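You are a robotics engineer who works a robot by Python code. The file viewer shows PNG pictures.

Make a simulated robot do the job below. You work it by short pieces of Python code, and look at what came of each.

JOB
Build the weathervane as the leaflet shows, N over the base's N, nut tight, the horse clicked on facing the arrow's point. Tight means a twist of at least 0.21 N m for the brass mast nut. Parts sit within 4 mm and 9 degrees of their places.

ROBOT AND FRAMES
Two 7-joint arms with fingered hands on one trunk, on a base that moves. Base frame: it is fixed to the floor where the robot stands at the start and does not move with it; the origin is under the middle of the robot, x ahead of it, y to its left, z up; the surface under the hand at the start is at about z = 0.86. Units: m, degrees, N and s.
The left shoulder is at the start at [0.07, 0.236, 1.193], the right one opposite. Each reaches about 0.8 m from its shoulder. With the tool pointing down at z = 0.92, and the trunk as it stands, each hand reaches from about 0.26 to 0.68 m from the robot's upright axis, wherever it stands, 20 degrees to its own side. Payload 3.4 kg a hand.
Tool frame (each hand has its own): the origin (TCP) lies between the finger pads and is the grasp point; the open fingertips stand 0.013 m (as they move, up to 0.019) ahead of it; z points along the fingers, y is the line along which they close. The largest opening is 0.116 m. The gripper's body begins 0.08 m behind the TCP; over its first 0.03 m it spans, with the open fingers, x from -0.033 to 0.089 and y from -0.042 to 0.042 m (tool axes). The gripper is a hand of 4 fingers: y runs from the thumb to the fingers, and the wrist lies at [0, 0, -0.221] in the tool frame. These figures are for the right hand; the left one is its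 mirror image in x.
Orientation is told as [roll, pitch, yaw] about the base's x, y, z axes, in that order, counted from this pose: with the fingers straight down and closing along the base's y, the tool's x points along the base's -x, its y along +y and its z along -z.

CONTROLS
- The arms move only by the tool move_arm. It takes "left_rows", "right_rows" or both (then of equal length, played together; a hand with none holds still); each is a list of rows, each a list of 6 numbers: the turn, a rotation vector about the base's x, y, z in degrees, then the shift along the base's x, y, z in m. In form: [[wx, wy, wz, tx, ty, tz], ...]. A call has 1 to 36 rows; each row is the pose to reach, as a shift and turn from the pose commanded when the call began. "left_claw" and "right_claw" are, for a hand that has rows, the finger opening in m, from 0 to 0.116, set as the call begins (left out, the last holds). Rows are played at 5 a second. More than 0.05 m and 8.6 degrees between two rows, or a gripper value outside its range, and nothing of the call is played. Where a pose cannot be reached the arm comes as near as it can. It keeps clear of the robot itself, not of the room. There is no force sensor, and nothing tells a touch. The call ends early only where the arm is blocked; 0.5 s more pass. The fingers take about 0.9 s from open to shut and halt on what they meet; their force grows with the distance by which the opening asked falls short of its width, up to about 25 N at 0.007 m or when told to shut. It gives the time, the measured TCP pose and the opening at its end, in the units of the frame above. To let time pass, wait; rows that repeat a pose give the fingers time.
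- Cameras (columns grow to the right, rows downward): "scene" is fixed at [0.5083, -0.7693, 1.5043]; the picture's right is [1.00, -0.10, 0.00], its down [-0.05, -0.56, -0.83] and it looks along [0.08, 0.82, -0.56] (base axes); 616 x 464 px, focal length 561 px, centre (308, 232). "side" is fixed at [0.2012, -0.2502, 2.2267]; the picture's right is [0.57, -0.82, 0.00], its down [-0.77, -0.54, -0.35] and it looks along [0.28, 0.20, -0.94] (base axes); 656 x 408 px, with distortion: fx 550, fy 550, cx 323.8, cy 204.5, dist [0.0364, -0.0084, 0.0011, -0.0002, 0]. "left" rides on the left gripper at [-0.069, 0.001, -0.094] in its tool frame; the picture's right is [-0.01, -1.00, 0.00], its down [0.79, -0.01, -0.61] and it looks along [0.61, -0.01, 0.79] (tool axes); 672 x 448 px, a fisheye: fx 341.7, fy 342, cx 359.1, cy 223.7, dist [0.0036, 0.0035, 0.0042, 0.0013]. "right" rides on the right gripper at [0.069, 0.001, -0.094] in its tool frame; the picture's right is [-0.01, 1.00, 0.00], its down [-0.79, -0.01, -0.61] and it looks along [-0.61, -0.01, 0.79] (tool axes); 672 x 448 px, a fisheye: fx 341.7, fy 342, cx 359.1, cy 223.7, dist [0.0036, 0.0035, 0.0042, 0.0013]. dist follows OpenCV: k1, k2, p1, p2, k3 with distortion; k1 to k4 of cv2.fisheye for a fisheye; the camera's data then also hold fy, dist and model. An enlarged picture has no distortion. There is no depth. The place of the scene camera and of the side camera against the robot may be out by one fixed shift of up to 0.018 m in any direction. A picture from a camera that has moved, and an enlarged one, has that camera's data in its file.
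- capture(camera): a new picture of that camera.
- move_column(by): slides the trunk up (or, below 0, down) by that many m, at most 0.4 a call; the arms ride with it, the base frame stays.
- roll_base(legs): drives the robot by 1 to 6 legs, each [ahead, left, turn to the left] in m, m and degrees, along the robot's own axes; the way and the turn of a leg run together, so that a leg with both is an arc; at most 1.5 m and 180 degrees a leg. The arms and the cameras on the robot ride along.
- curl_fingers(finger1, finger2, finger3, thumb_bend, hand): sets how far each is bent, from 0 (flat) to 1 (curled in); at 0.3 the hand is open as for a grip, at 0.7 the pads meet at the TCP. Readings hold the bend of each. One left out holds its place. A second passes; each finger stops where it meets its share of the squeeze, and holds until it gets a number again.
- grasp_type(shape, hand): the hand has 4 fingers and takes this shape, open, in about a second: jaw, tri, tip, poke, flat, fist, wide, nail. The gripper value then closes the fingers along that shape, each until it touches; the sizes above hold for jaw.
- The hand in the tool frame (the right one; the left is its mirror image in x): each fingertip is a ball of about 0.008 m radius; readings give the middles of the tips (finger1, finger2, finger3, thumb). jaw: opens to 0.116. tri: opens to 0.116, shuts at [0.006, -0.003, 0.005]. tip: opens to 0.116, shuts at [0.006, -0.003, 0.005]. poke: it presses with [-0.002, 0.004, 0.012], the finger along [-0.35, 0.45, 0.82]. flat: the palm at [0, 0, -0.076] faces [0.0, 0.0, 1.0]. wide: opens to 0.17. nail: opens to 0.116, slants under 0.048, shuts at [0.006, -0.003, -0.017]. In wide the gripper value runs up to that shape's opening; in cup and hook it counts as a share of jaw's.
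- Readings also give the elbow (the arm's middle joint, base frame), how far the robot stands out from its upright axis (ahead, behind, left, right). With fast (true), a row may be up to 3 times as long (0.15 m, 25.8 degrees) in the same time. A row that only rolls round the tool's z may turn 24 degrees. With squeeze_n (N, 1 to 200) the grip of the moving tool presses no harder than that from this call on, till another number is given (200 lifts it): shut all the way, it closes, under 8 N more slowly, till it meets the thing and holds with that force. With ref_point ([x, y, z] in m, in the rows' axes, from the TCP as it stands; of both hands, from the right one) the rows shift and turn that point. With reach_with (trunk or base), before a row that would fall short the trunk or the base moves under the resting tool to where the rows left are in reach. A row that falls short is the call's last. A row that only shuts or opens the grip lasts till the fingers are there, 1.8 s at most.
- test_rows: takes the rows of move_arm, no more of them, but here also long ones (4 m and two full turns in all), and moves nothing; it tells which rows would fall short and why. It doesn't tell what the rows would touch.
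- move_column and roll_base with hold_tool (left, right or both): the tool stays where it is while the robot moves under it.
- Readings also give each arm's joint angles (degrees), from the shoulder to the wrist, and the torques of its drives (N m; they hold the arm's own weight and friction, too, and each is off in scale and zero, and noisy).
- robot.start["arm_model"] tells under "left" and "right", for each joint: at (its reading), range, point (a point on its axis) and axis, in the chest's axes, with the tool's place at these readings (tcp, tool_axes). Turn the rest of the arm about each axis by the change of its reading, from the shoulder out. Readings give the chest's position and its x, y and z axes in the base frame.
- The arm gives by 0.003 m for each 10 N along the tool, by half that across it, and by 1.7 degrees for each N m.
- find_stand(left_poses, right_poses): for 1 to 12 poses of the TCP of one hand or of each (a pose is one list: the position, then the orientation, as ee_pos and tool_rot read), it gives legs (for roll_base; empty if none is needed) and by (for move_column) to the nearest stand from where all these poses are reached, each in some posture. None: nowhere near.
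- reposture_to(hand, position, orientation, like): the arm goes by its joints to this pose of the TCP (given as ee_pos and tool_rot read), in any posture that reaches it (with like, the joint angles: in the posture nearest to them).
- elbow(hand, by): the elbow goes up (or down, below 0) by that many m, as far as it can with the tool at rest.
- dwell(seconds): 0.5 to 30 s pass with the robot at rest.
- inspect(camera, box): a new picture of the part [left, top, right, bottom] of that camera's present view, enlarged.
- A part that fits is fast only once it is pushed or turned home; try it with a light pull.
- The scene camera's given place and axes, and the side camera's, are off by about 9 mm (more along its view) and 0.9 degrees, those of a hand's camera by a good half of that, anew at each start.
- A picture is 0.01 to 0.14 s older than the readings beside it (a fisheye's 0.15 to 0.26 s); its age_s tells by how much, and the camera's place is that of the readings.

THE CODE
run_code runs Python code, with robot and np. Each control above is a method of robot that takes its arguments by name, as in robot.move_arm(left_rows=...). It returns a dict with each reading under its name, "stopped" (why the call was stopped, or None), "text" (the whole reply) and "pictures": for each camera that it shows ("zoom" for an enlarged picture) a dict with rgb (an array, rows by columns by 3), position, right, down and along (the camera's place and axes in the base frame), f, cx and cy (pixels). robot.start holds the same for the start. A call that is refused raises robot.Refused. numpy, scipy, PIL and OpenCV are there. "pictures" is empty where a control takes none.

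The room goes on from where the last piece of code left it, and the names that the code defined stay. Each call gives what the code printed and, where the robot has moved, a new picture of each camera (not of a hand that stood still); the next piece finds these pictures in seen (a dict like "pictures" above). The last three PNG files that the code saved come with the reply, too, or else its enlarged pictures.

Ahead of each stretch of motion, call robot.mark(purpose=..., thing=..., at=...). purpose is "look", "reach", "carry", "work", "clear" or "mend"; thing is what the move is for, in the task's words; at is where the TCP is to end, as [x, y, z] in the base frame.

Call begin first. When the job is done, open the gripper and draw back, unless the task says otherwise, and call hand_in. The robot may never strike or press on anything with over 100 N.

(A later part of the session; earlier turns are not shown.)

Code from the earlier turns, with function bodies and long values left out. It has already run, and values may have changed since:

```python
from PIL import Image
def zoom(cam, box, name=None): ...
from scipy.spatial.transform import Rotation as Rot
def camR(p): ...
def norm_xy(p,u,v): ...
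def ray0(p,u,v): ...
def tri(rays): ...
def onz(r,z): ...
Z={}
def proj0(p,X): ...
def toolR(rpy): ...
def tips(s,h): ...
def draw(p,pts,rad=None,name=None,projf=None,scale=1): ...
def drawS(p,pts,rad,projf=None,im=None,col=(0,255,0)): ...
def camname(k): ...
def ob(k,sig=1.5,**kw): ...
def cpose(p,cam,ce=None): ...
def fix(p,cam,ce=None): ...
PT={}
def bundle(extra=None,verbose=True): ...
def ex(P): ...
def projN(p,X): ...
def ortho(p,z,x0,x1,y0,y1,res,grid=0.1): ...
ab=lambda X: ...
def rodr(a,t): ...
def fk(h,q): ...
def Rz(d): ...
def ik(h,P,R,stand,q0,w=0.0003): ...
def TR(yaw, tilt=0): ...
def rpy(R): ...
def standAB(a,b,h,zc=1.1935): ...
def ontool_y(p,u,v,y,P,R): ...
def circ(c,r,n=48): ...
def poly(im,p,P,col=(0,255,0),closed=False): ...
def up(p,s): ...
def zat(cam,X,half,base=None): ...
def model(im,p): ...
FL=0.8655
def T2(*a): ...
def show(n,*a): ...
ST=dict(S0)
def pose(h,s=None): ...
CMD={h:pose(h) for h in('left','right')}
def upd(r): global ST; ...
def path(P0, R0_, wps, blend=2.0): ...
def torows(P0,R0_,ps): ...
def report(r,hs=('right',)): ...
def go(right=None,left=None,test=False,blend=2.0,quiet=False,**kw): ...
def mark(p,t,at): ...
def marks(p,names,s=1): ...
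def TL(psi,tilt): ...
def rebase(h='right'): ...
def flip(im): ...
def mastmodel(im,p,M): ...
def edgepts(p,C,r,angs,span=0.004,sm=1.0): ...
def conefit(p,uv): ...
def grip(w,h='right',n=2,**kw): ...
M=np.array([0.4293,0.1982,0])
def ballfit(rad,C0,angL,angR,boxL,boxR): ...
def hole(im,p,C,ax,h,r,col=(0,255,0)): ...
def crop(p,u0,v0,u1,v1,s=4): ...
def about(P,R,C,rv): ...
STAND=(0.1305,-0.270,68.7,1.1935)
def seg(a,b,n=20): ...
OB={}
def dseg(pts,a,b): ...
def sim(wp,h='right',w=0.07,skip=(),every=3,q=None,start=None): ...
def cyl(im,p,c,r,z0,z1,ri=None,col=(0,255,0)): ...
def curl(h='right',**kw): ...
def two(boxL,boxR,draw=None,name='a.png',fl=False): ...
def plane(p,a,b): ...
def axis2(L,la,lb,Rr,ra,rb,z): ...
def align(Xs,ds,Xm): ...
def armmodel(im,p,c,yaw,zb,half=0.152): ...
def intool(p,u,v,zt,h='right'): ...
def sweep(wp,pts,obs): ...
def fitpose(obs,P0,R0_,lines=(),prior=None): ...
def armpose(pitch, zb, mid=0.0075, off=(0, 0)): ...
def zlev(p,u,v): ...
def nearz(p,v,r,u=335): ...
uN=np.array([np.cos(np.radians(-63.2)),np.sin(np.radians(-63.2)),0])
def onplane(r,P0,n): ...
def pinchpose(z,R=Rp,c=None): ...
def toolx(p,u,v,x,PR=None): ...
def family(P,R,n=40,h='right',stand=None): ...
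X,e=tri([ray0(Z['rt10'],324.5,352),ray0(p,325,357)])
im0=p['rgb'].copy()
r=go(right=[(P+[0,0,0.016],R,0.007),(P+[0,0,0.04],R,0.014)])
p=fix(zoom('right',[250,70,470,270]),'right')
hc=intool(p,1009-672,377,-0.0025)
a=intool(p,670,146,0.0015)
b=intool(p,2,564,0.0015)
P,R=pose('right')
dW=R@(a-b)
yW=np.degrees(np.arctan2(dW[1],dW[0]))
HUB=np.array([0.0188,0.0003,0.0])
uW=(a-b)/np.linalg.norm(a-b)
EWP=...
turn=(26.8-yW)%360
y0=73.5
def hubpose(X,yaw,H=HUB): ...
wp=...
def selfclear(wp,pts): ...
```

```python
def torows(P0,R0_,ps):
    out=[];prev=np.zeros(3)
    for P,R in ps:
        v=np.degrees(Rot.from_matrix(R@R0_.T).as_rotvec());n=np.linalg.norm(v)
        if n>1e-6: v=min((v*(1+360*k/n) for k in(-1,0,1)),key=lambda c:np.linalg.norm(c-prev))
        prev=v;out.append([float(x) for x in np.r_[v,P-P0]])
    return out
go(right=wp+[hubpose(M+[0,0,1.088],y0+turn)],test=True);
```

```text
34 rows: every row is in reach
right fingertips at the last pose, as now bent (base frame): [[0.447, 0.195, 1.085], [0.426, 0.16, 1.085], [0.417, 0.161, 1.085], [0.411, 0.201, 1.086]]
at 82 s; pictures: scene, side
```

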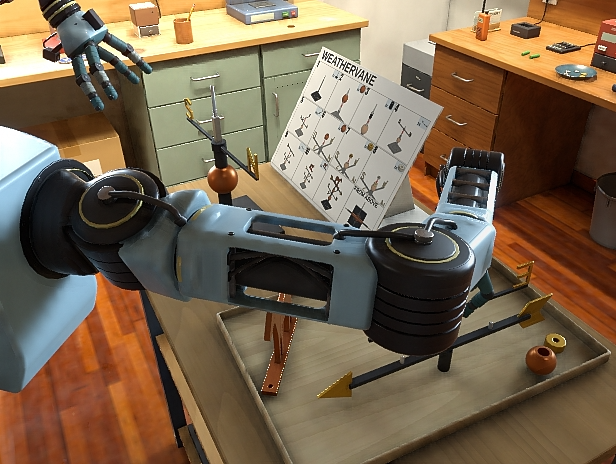

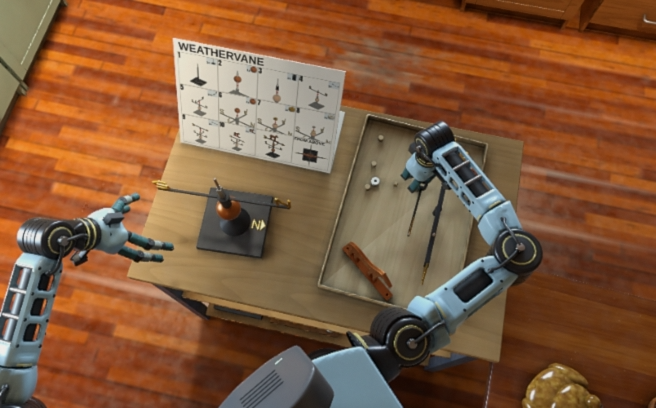

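```python
mark('carry','E-W arm',hubpose(M+[0,0,1.088],y0+turn)[0])
r=go(right=wp);print(r['right_fingertips'])
L,Rr=two([315,270,405,360],[270,70,450,250])
Lw=fix(zoom('left',[170,250,560,400],'b.png'),'left')
Cc2=up(fix(zoom('side',[130,100,290,260]),'side'),2);Image.fromarray(Cc2['rgb']).save('c.png')
```

```text
t 89.5 stopped: None chest [0.1311, -0.2689, 1.1942]
right [0.4263, 0.1788, 1.1859] [0.1, -0.1, -98.1] grip 0.0162 | err mm [-0.1 -0.8 -0.1] q [118.9, 20.0, -96.1, 64.7, -66.9, 105.0, -56.9] tq [13.44, 1.01, 5.16, -1.89, -0.04, -0.03, 0.02]
[[0.0191, 0.0195, 0.0044], [-0.0187, 0.0033, 0.0041], [-0.0194, -0.0062, 0.0041], [0.019, -0.0178, 0.0032]]
at 89 s; pictures: scene, right, side, a.png, b.png, c.png
```

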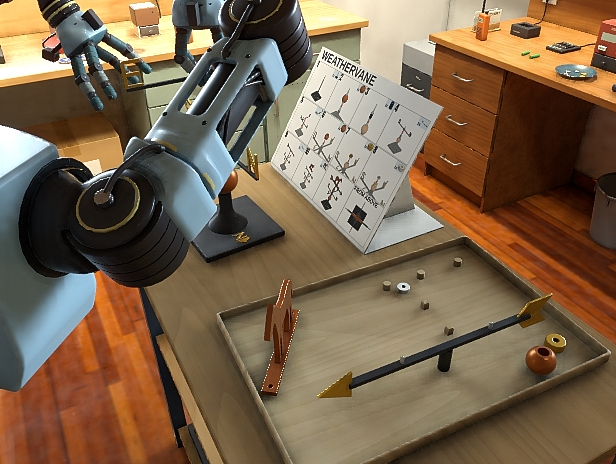

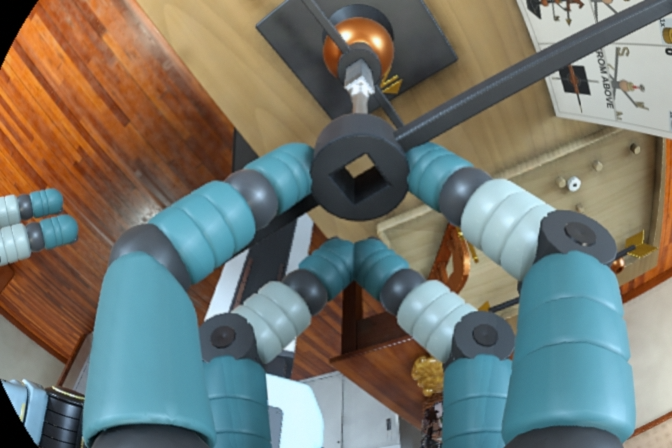

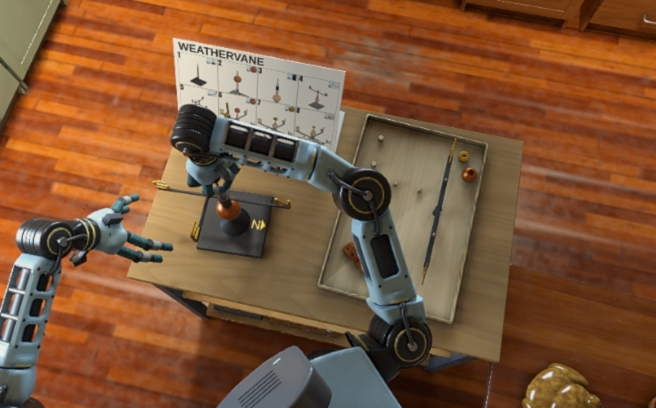

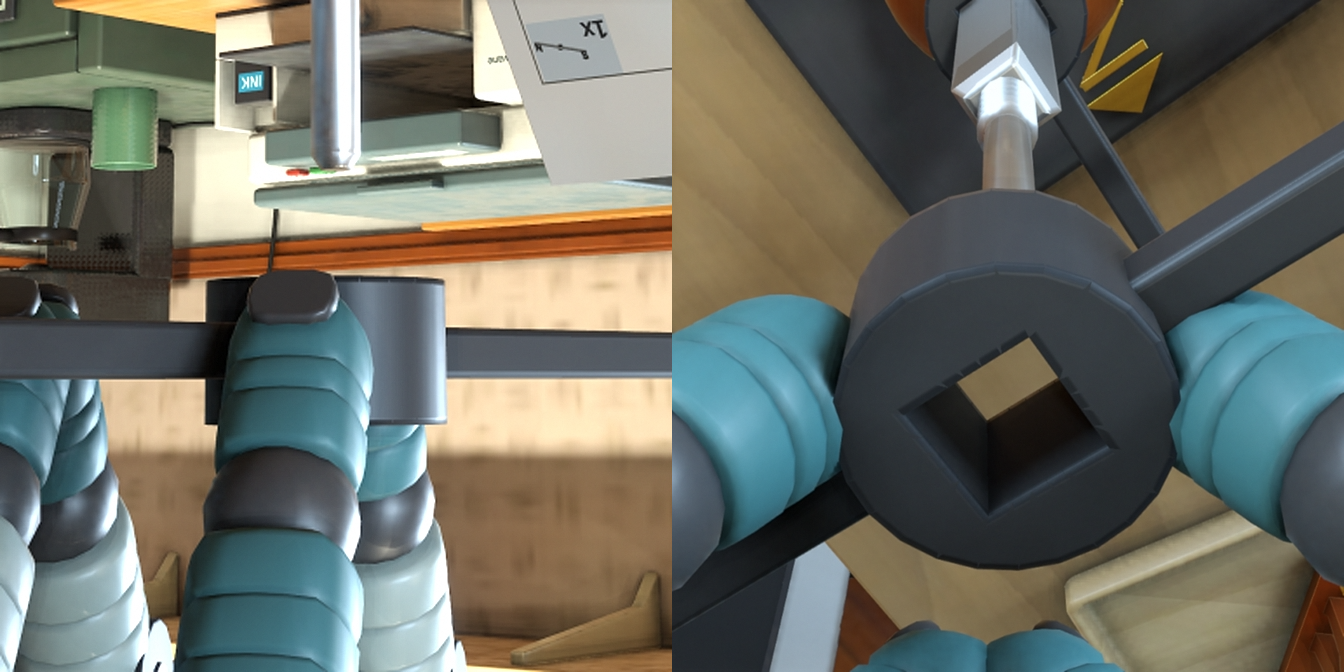

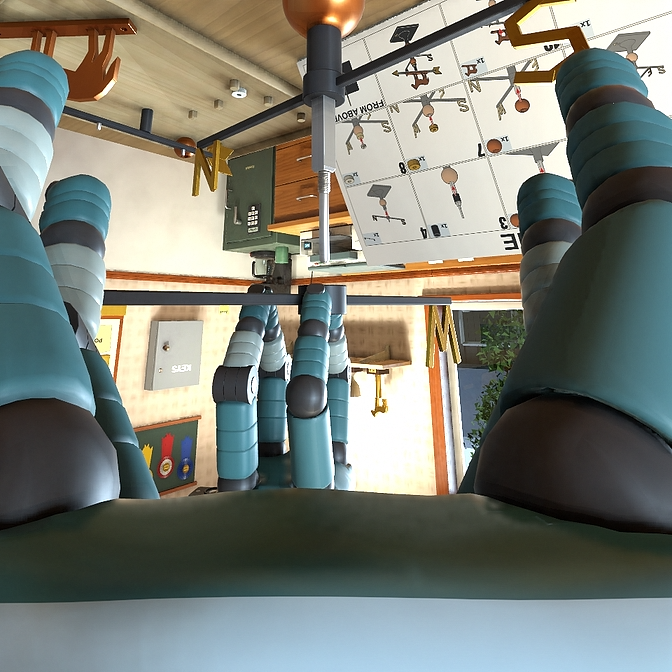

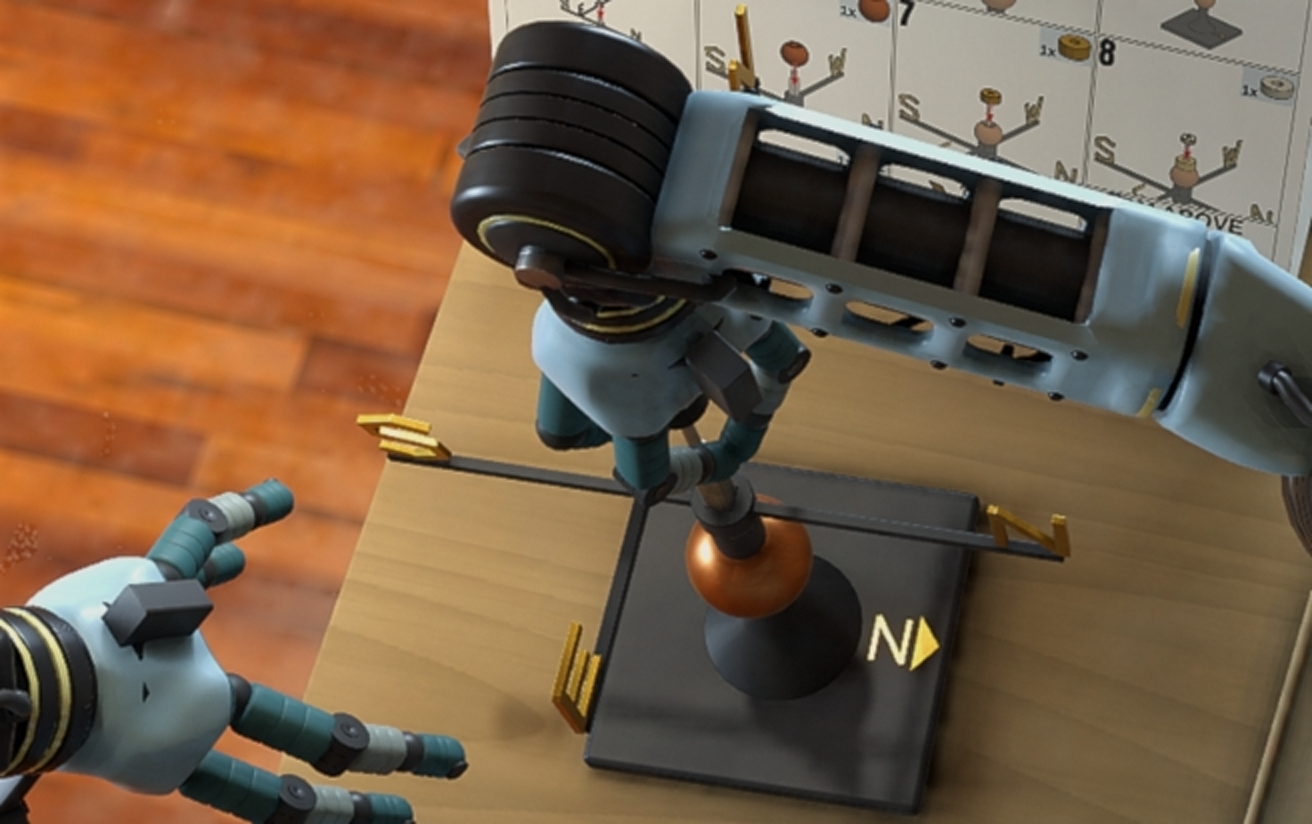

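```python
cc=0.0066;H=0.016
Lx=fix(zoom('left',[440,285,530,360]),'left');Rw=fix(zoom('right',[380,0,672,160]),'right')
Image.fromarray(np.hstack([Lx['rgb'],Rw['rgb']])).save('a.png')
def armdraw(im,p,P,R,half=0.143):
    T=lambda A:P+np.array(A)@R.T
    for z in(0.0005,H-0.0005): poly(im,p,T(circ([0,0,z],0.014)))
    poly(im,p,T([[cc*a,cc*b,H] for a,b in((1,1),(1,-1),(-1,-1),(-1,1))]),(0,255,255),True)
    for y in(-0.003,0.003):
        for z in(0.005,0.011): poly(im,p,T(seg([-half,y,z],[half,y,z],40)),(255,0,0))
Pe=np.array([M[0]-0.0002,M[1]-0.0014,1.173]);Re_=Rz(26.8)
ims=[]
for q in(L,Rr,Lx,Rw):
    im=q['rgb'].copy();armdraw(im,q,Pe,Re_);mastmodel(im,q,M);ims.append(im)
Image.fromarray(np.vstack([np.hstack(ims[:2]),np.hstack(ims[2:])])).save('b.png')
im=Cc2['rgb'].copy();armdraw(im,Cc2,Pe,Re_);armdraw(im,Cc2,M+[0,0,1.040],Rz(-63.2),0.152);Image.fromarray(im).save('c.png')
```

```text
at 89 s; pictures: a.png, b.png, c.png
```

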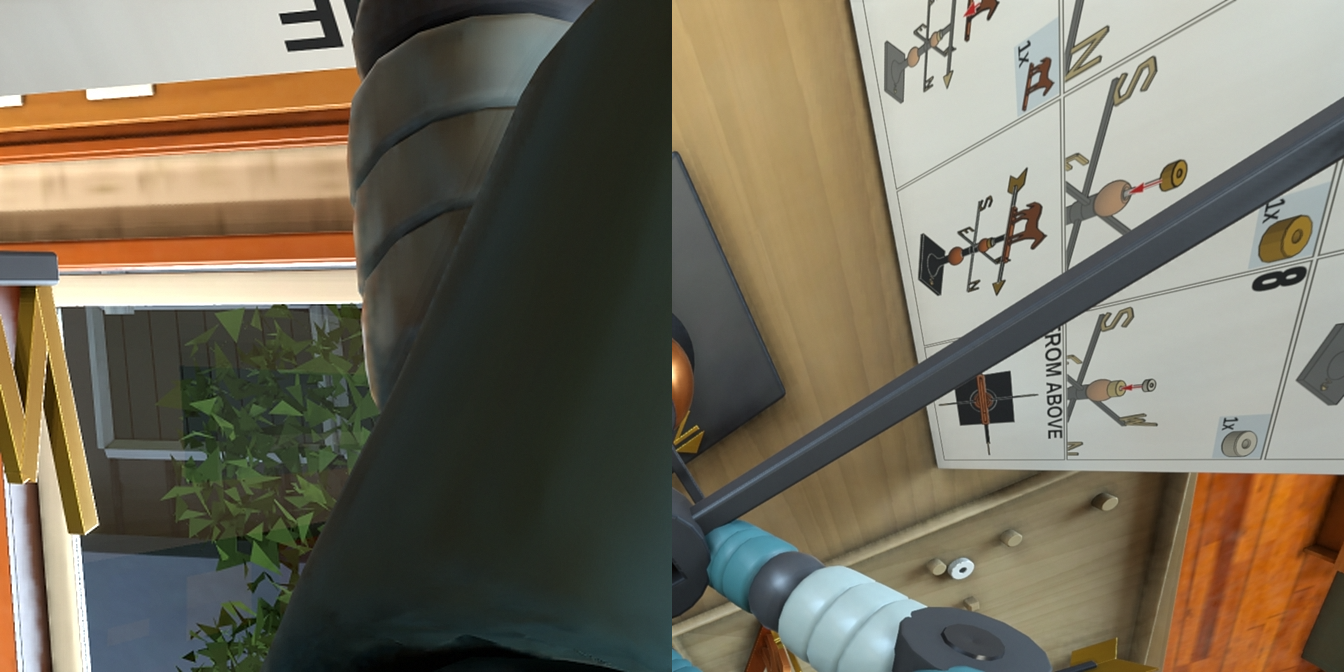

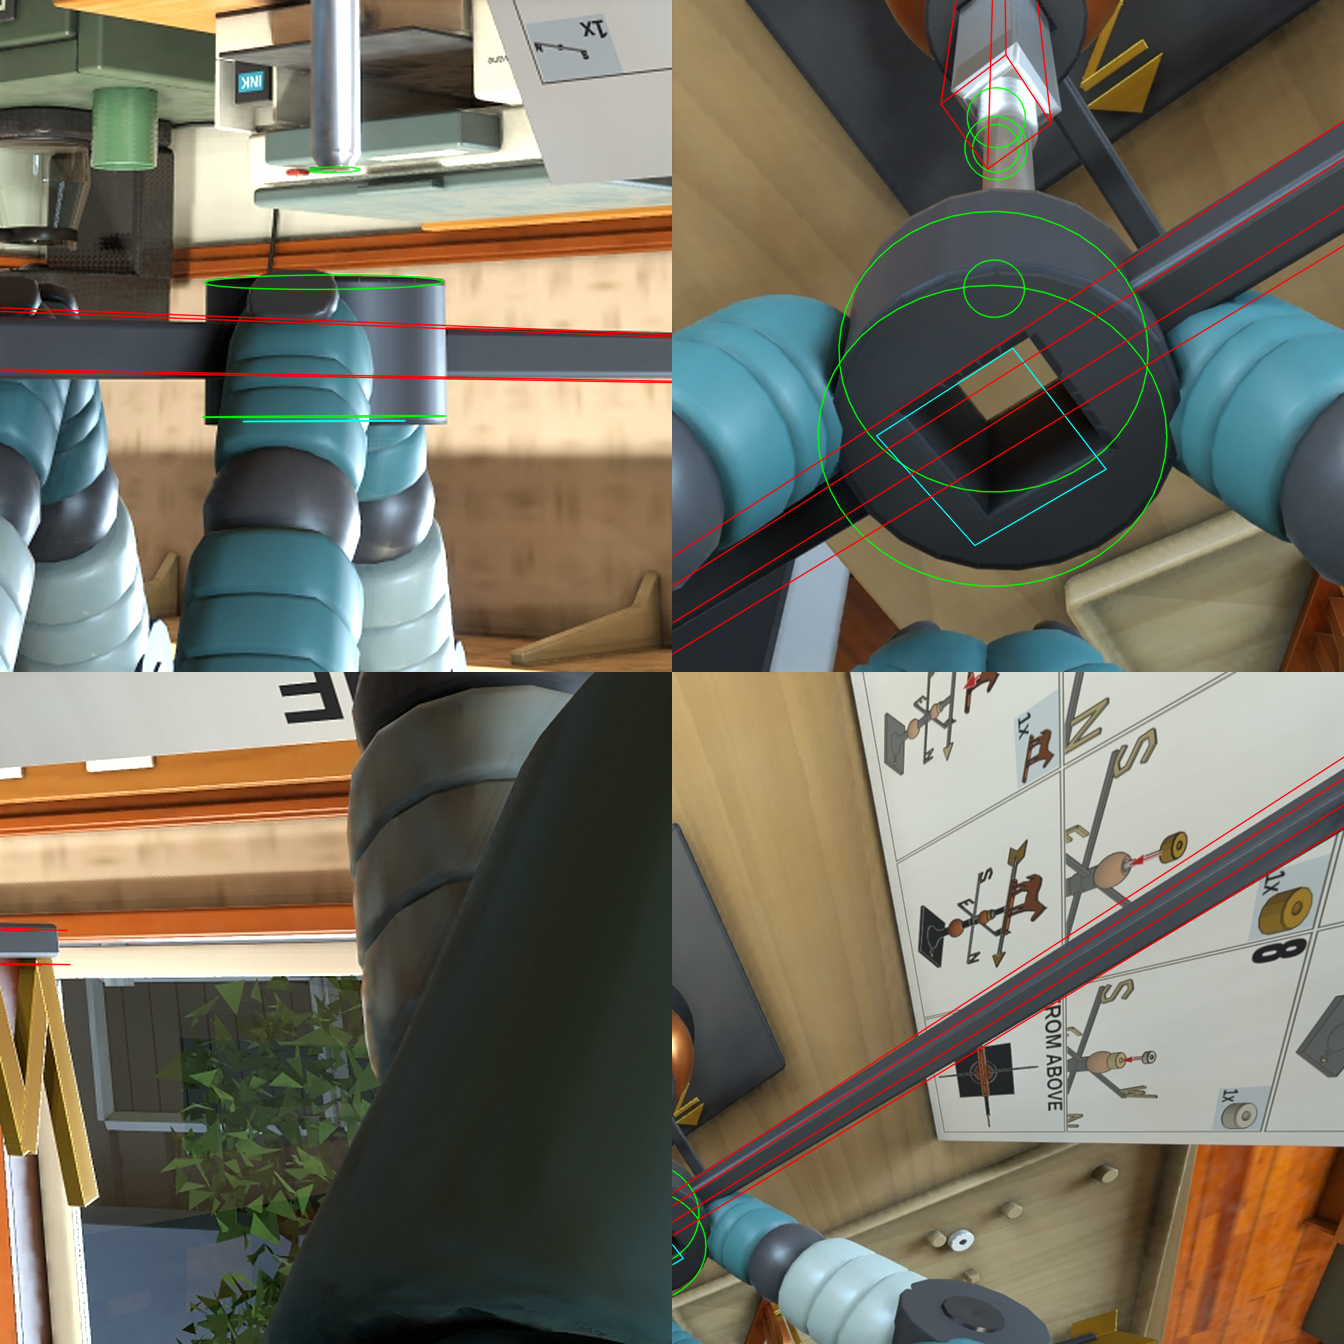

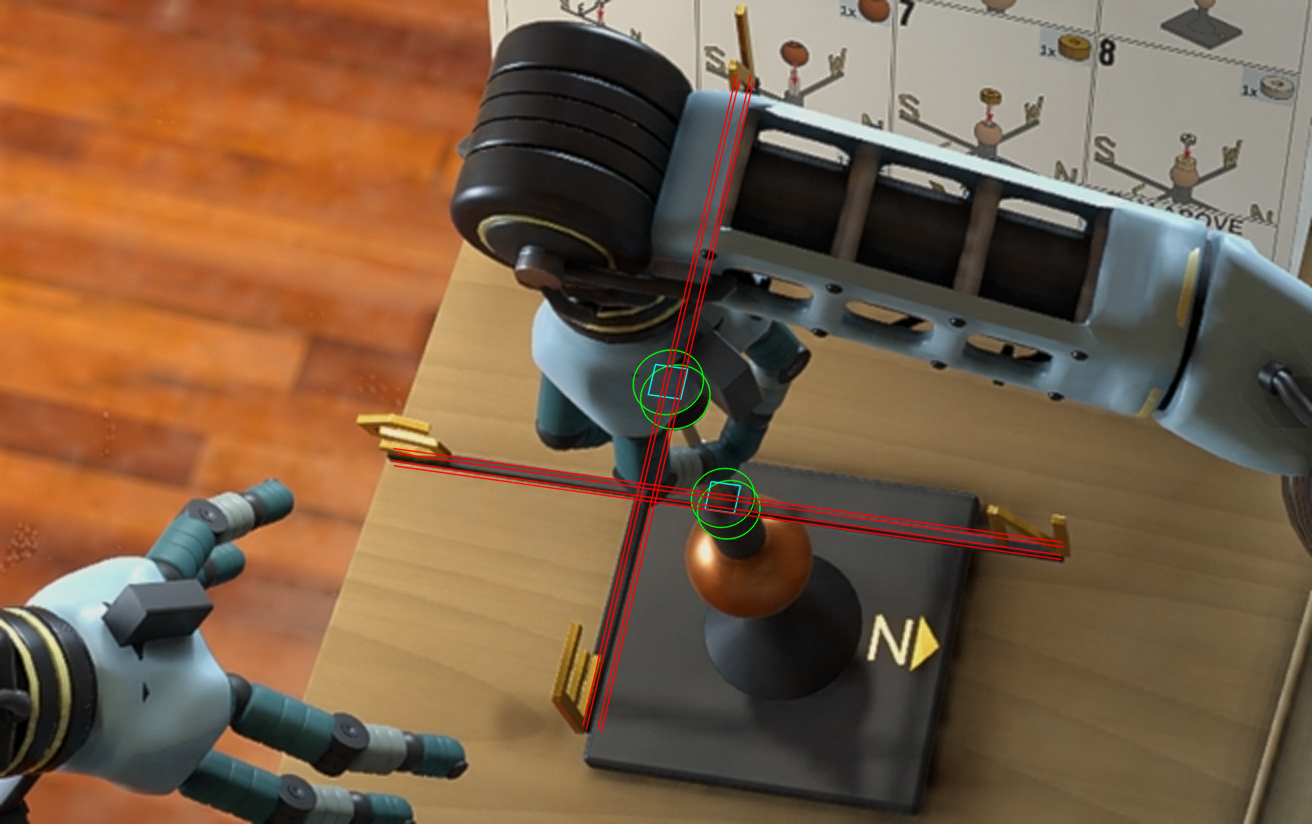

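```python
P,R=CMD['right'];C=P+R@[0.019,0,0.008]
P1,R1=about(P,R,C,[0,0,0.5]);P1=P1+[0.0005,0.00135,0]
r=go(right=[(P1+[0,0,-0.006],R1,0.008),(P1+[0,0,-0.020],R1,0.012),(P1+[0,0,-0.0665],R1,0.02)],blend=1.5)
L,Rr=two([315,200,405,290],[270,70,450,250])
```

```text
t 91.2 stopped: None chest [0.1311, -0.2689, 1.1937]
right [0.426, 0.1824, 1.1205] [0.1, -0.2, -97.5] grip 0.0161 | err mm [-1.1  1.4  1. ] q [114.3, 23.7, -99.5, 73.3, -69.0, 97.1, -54.7] tq [13.34, -0.16, 5.57, -2.37, -0.1, -0.09, -0.05]
at 91 s; pictures: scene, right, side, a.png
```

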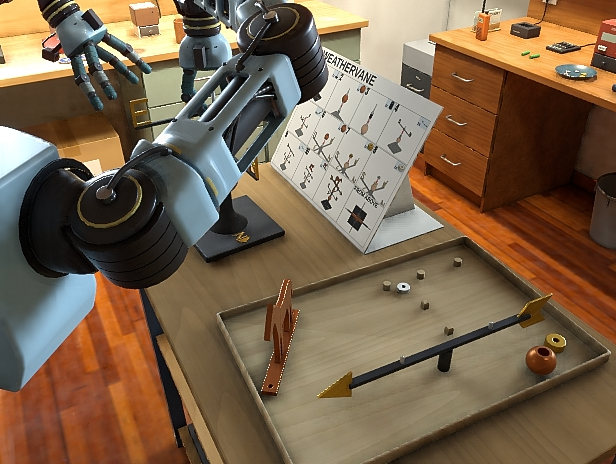

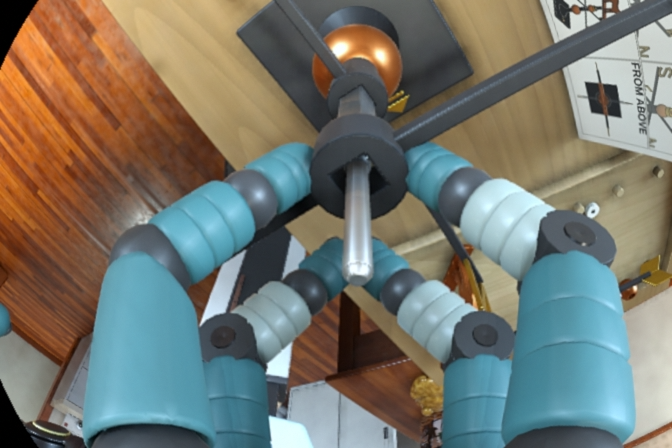

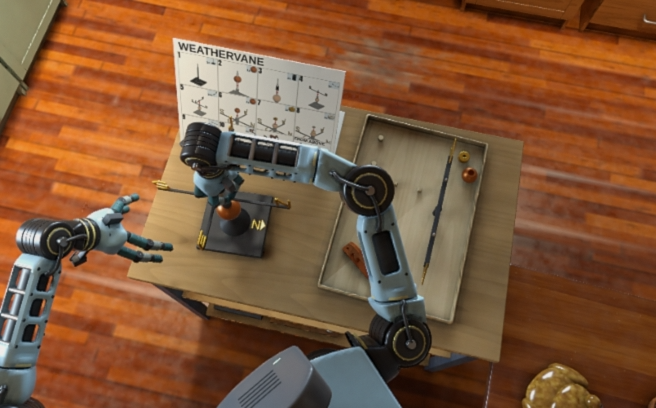

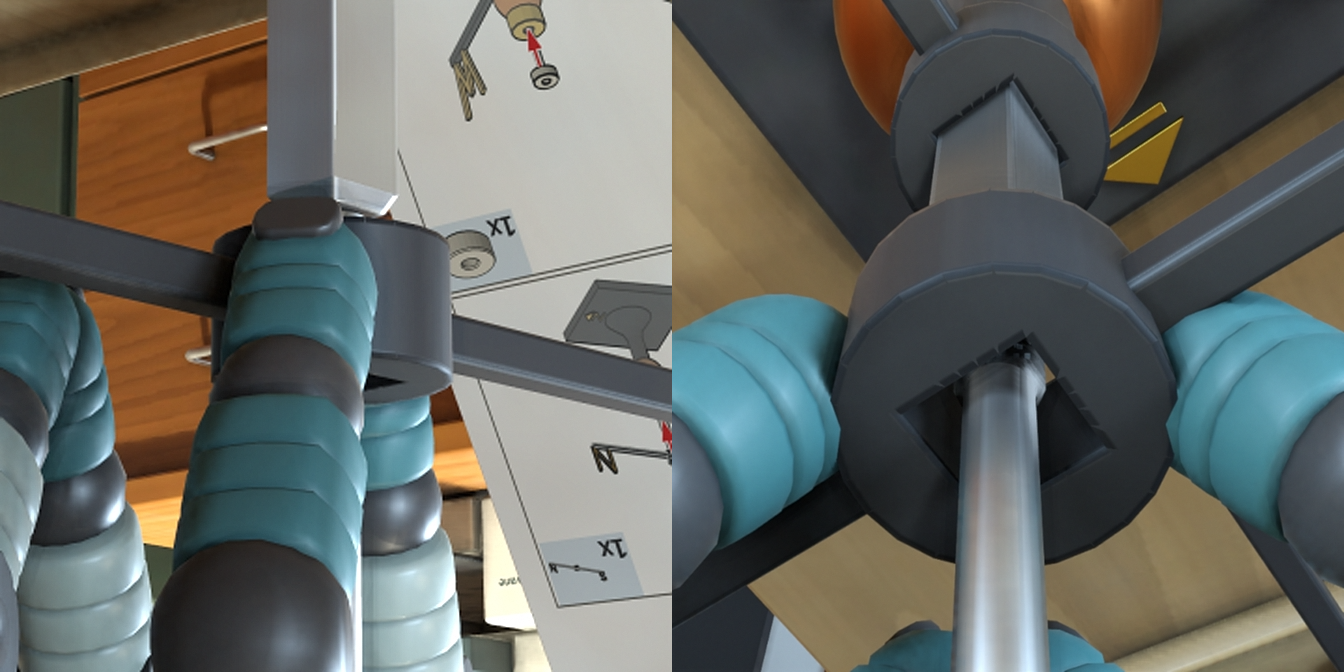

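```python
P,R=CMD['right'];P1=P+[-0.0004,0.0001,0]
r=go(right=[(P1+[0,0,-0.011],R,0.005),(P1+[0,0,-0.0305],R,0.009)],blend=1.5);print(r['right_fingertips'])
L,Rr=two([295,150,425,320],[270,70,450,250])
```

```text
t 92.8 stopped: None chest [0.1311, -0.2689, 1.1937]
right [0.4267, 0.1808, 1.0889] [0.1, -0.4, -97.7] grip 0.0157 | err mm [ 0.  -0.3 -0.1] q [111.7, 25.0, -100.5, 76.5, -70.8, 93.7, -53.5] tq [13.41, -0.11, 5.73, -2.31, -0.1, -0.11, -0.03]
[[0.0191, 0.0195, 0.0044], [-0.0187, 0.0033, 0.0041], [-0.0194, -0.0062, 0.0041], [0.019, -0.0178, 0.0032]]
at 93 s; pictures: scene, right, side, a.png
```

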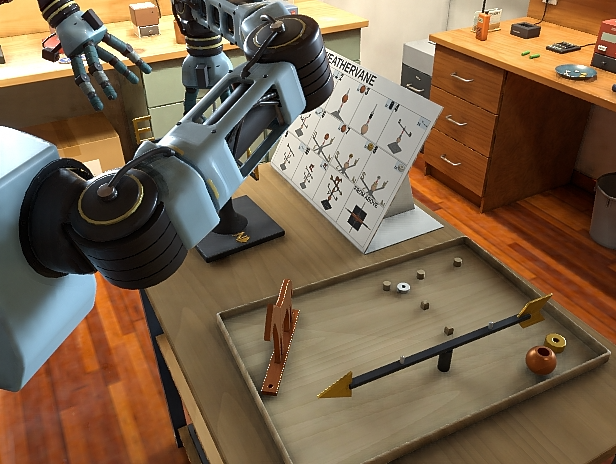

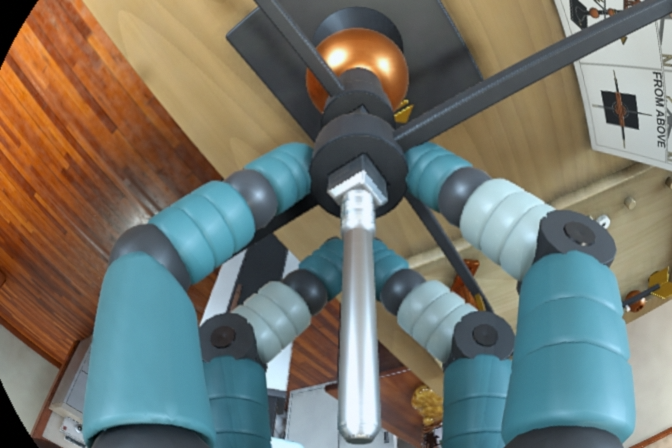

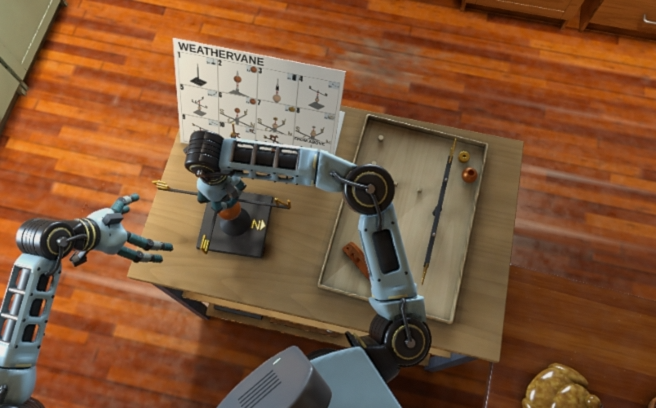

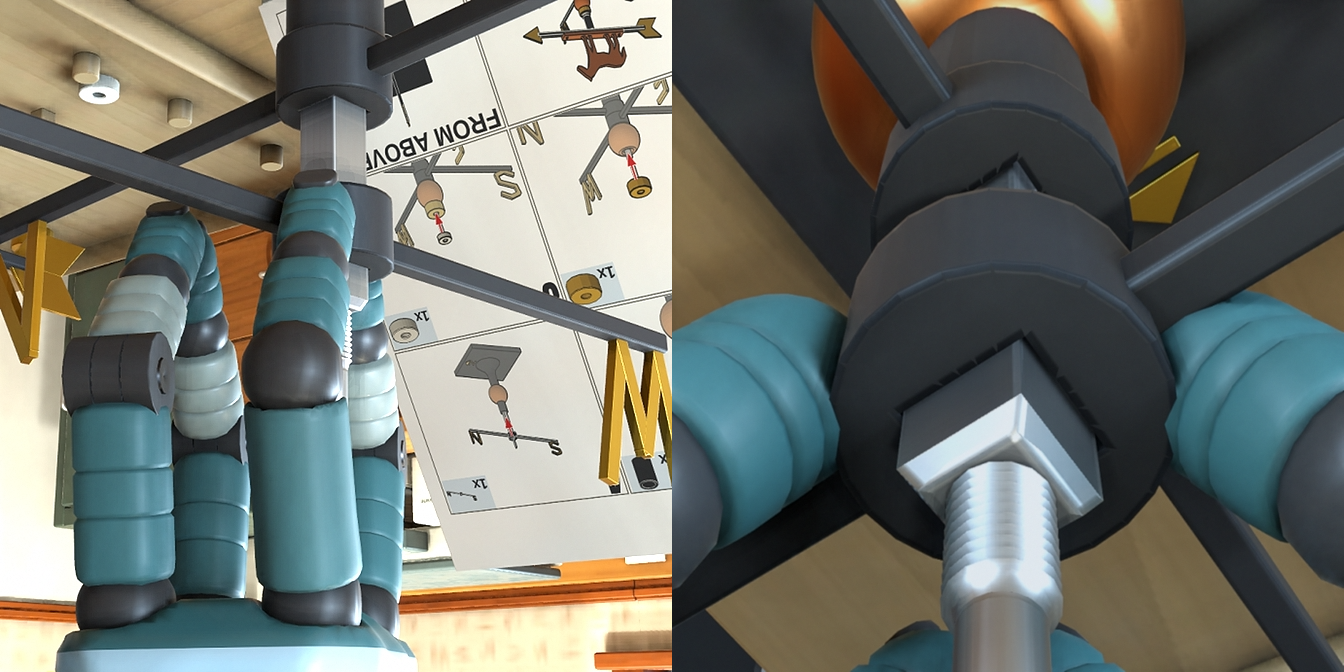

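```python
P,R=CMD['right']
mark('clear','E-W arm',P+[0,0,0.1])
grip(0.040)
p2=fix(zoom('left',[305,110,415,220]),'left')
```

```text
grip 0.0394 None [[0.0188, 0.0287, 0.004], [-0.0193, 0.0271, 0.0053], [-0.0187, -0.0268, 0.003], [0.0191, -0.0277, 0.005]] [0.56, 0.57, 0.57, 0.57]
at 94 s; pictures: scene, right, side, 215_zoom.png
```

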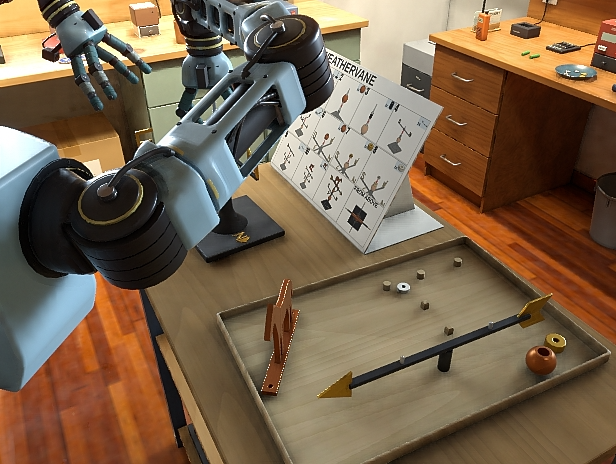

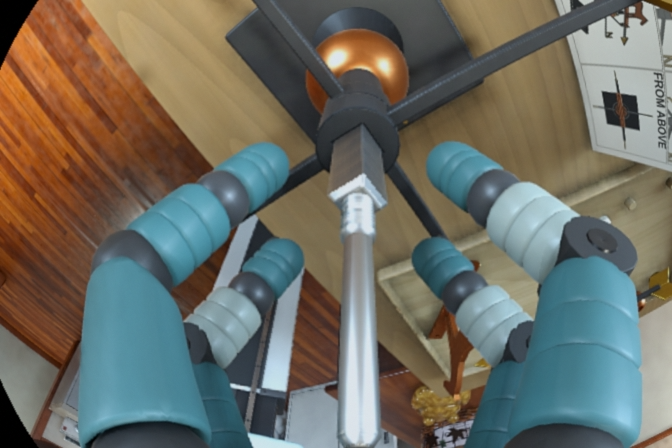

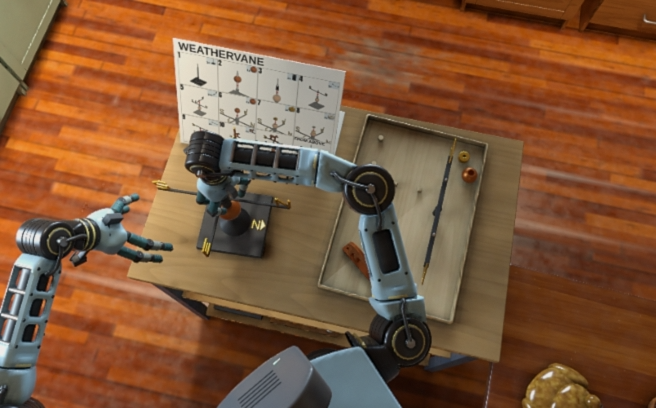

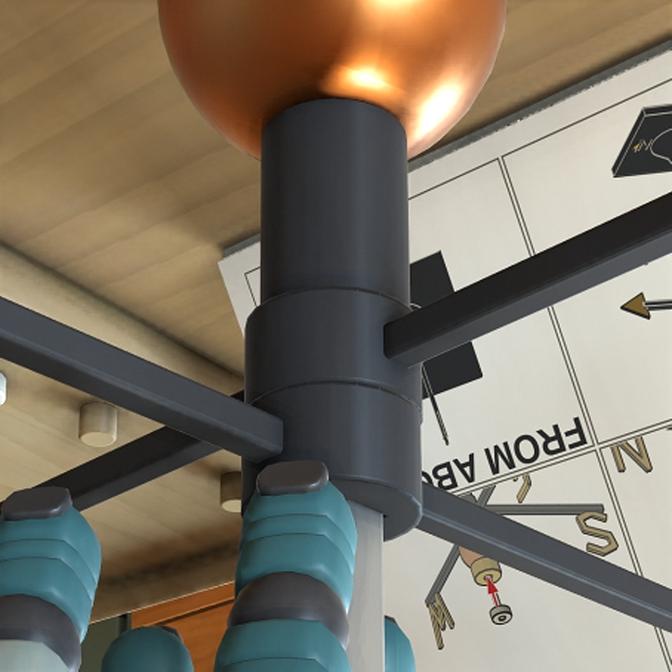

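```python
uW_=np.cross([0,0,1],uN)
OB['ewM']=np.vstack([seg(M+uW_*0.02+[0,0,1.067],M+uW_*0.143+[0,0,1.067]),seg(M-uW_*0.02+[0,0,1.067],M-uW_*0.143+[0,0,1.067])]+[seg(M+s*uW_*r_+[0,0,1.065],M+s*uW_*r_+[0,0,1.115],6) for s in(1,-1) for r_ in(0.11,0.125,0.143)])
print('EW hub top',nearz(p2,480,0.014))
P,R=CMD['right'];Rsb=TR(109.4);Gsb=np.r_[PT['sball'][:2],0.8875]
wp=[(P+[0,0,0.10],R,0.035),(np.r_[0.56,0.06,1.19],TR(225)),(np.r_[0.74,-0.10,1.10],TR(160)),(Gsb+[0,0,0.10],Rsb),(Gsb+[0,0,0.06],Rsb,0.025)]
sim(wp+[(Gsb,Rsb)],w=0.037,every=5);go(right=wp+[(Gsb,Rsb)],test=True);
```

```text
EW hub top 1.0712126163180418
0 [0.427 0.181 1.098] [ 112.   24. -100.   75.  -70.   94.  -54.] 0.0 elb [ 0.54 -0.1   1.29]
5 [0.484 0.129 1.189] [122.  34. -99.  77. -66. 105. -44.] 0.0 elb [ 0.57 -0.15  1.32]
10 [0.607 0.019 1.167] [ 129.   63. -104.   95.  -71.  109.  -17.] 0.0 elb [ 0.63 -0.27  1.28]
15 [ 0.713 -0.076  1.114] [ 131.   85. -109.   97.  -84.  112.    2.] 0.0 elb [ 0.64 -0.35  1.22]
20 [ 0.824 -0.175  1.036] [ 127.   98. -110.   84.  -97.  106.   13.] 0.0 elb [ 0.63 -0.4   1.18]
25 [ 0.888 -0.231  0.926] [ 120.   97. -124.   65.  -91.   85.   18.] 0.0 elb [ 0.63 -0.39  1.18]
27 [ 0.888 -0.231  0.888] [ 117.   95. -131.   62.  -85.   77.   17.] 0.0 elb [ 0.63 -0.39  1.18]
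{'horse': (np.float64(0.178), 'upper', 27), 'mast': (np.float64(0.009), 'hand', 0), 'leaf': (np.float64(0.165), 'f0.019-1', 14), 'arrow': (np.float64(0.033), 'f-0.019-1', 25), 'lefthand': (np.float64(0.097), 'f-0.019-1', 1), 'nsM': (np.float64(0.032), 'f-0.0191', 0), 'ewM': (np.float64(0.021), 'f0.0191', 0)}
28 rows: every row is in reach
right fingertips at the last pose, as now bent (base frame): [[0.867, -0.259, 0.884], [0.856, -0.223, 0.883], [0.907, -0.205, 0.884], [0.92, -0.24, 0.883]]
at 94 s; pictures: scene, side
```

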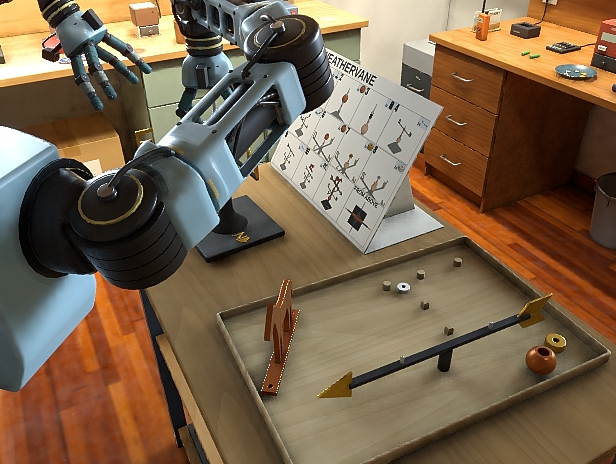

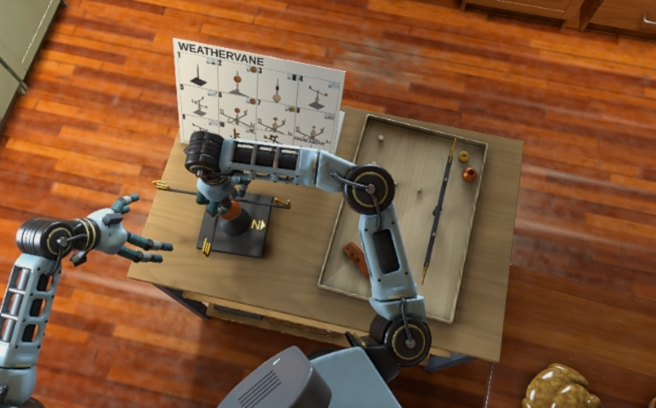

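```python
wp[0]=(P+[0,0,0.105],R,0.035)
mark('reach','small ball',Gsb)
r=go(right=wp,right_claw=0.0365);print(r['right_fingertips'])
p=fix(zoom('right',[250,40,470,260]),'right');Z['rt11']=p;im=p['rgb'].copy();c=PT['sball'];poly(im,p,circ(c,0.0082));drawS(p,[[c[0],c[1],0.8825]],0.021,im=im);cyl(im,p,PT['nut'],0.0145,FL,0.880,0.0045)
p2=fix(zoom('left',[305,110,415,220]),'left')
Image.fromarray(np.hstack([im,p2['rgb']])).save('a.png')
```

```text
t 100.8 stopped: None chest [0.1314, -0.2709, 1.1924]
right [0.888, -0.2312, 0.9487] [0.1, -0.2, 109.4] grip 0.0373 | err mm [0.3 0.2 1.2] q [120.1, 97.7, -118.4, 66.0, -93.9, 89.6, 18.4] tq [3.89, -6.82, 5.63, 0.46, -0.11, 0.1, 0.03]
[[0.0189, 0.0265, 0.0035], [-0.0195, 0.0256, 0.0034], [-0.0192, -0.0261, 0.0043], [0.0185, -0.0253, 0.0049]]
at 101 s; pictures: scene, right, side, a.png
```

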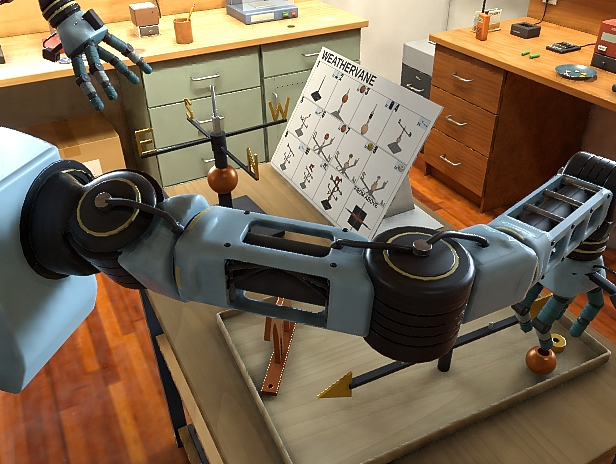

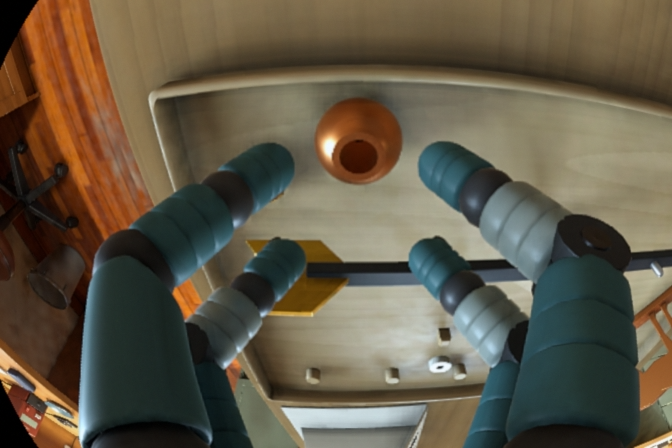

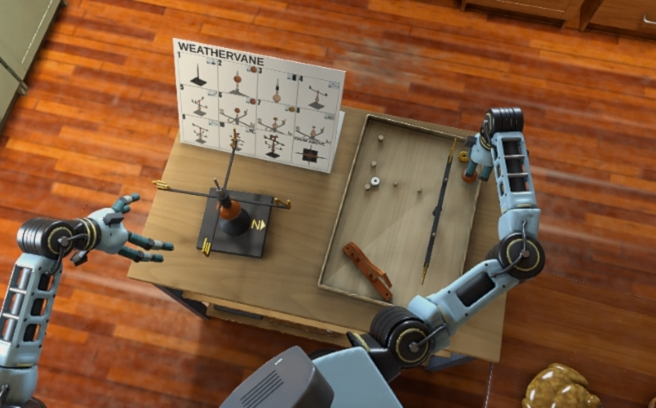

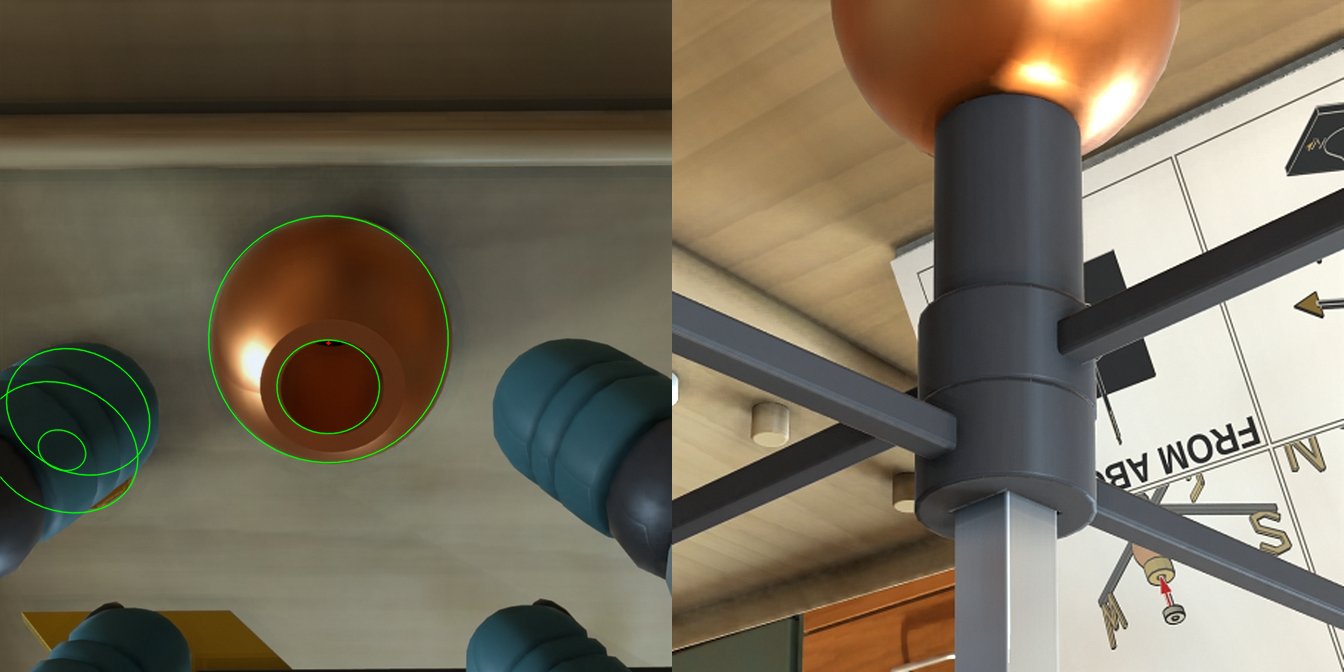

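```python
P,R=CMD['right'];Pm_,Rm_=pose('right');c=onz(ray0(p,332.5,387),0.9001);print(c-PT['sball'],Rm_.T@(c-Pm_))
tgt=np.r_[c[:2],0.8822]-Rm_@np.array([-0.0003,-0.0005,0.005]);d=tgt-Pm_
r=go(right=[(P+[d[0],d[1],-0.035],R,0.02),(P+d,R,0.011)],blend=1.5)
p=fix(zoom('right',[250,110,470,330]),'right');im0=p['rgb'].copy();poly(im0,p,circ(c,0.0082));drawS(p,[[c[0],c[1],0.8825]],0.021,im=im0)
grip(0.0,squeeze_n=14)
p=fix(zoom('right',[250,110,470,330]),'right');im=p['rgb'].copy();poly(im,p,circ(c,0.0082));drawS(p,[[c[0],c[1],0.8825]],0.021,im=im)
Image.fromarray(np.hstack([im0,im])).save('a.png')
z=zoom('scene',[495,305,605,395],'b.png')
```

```text
[-0.0007 -0.0004  0.    ] [0.0005 0.001  0.0486]
t 102.3 stopped: None chest [0.1315, -0.271, 1.1924]
right [0.8866, -0.2322, 0.8869] [0.1, -0.2, 109.4] grip 0.0373 | err mm [0.2 0.3 0.9] q [113.3, 95.4, -126.7, 63.6, -85.6, 76.8, 17.5] tq [3.61, -5.59, 5.03, -0.37, -0.02, -0.05, 0.0]
grip 0.0203 None [[0.0193, 0.0148, 0.0024], [-0.0187, 0.0176, 0.0032], [-0.0187, -0.0192, 0.0041], [0.0193, -0.0117, 0.0038]] [0.66, 0.63, 0.63, 0.65]
at 104 s; pictures: scene, right, side, a.png, b.png
```

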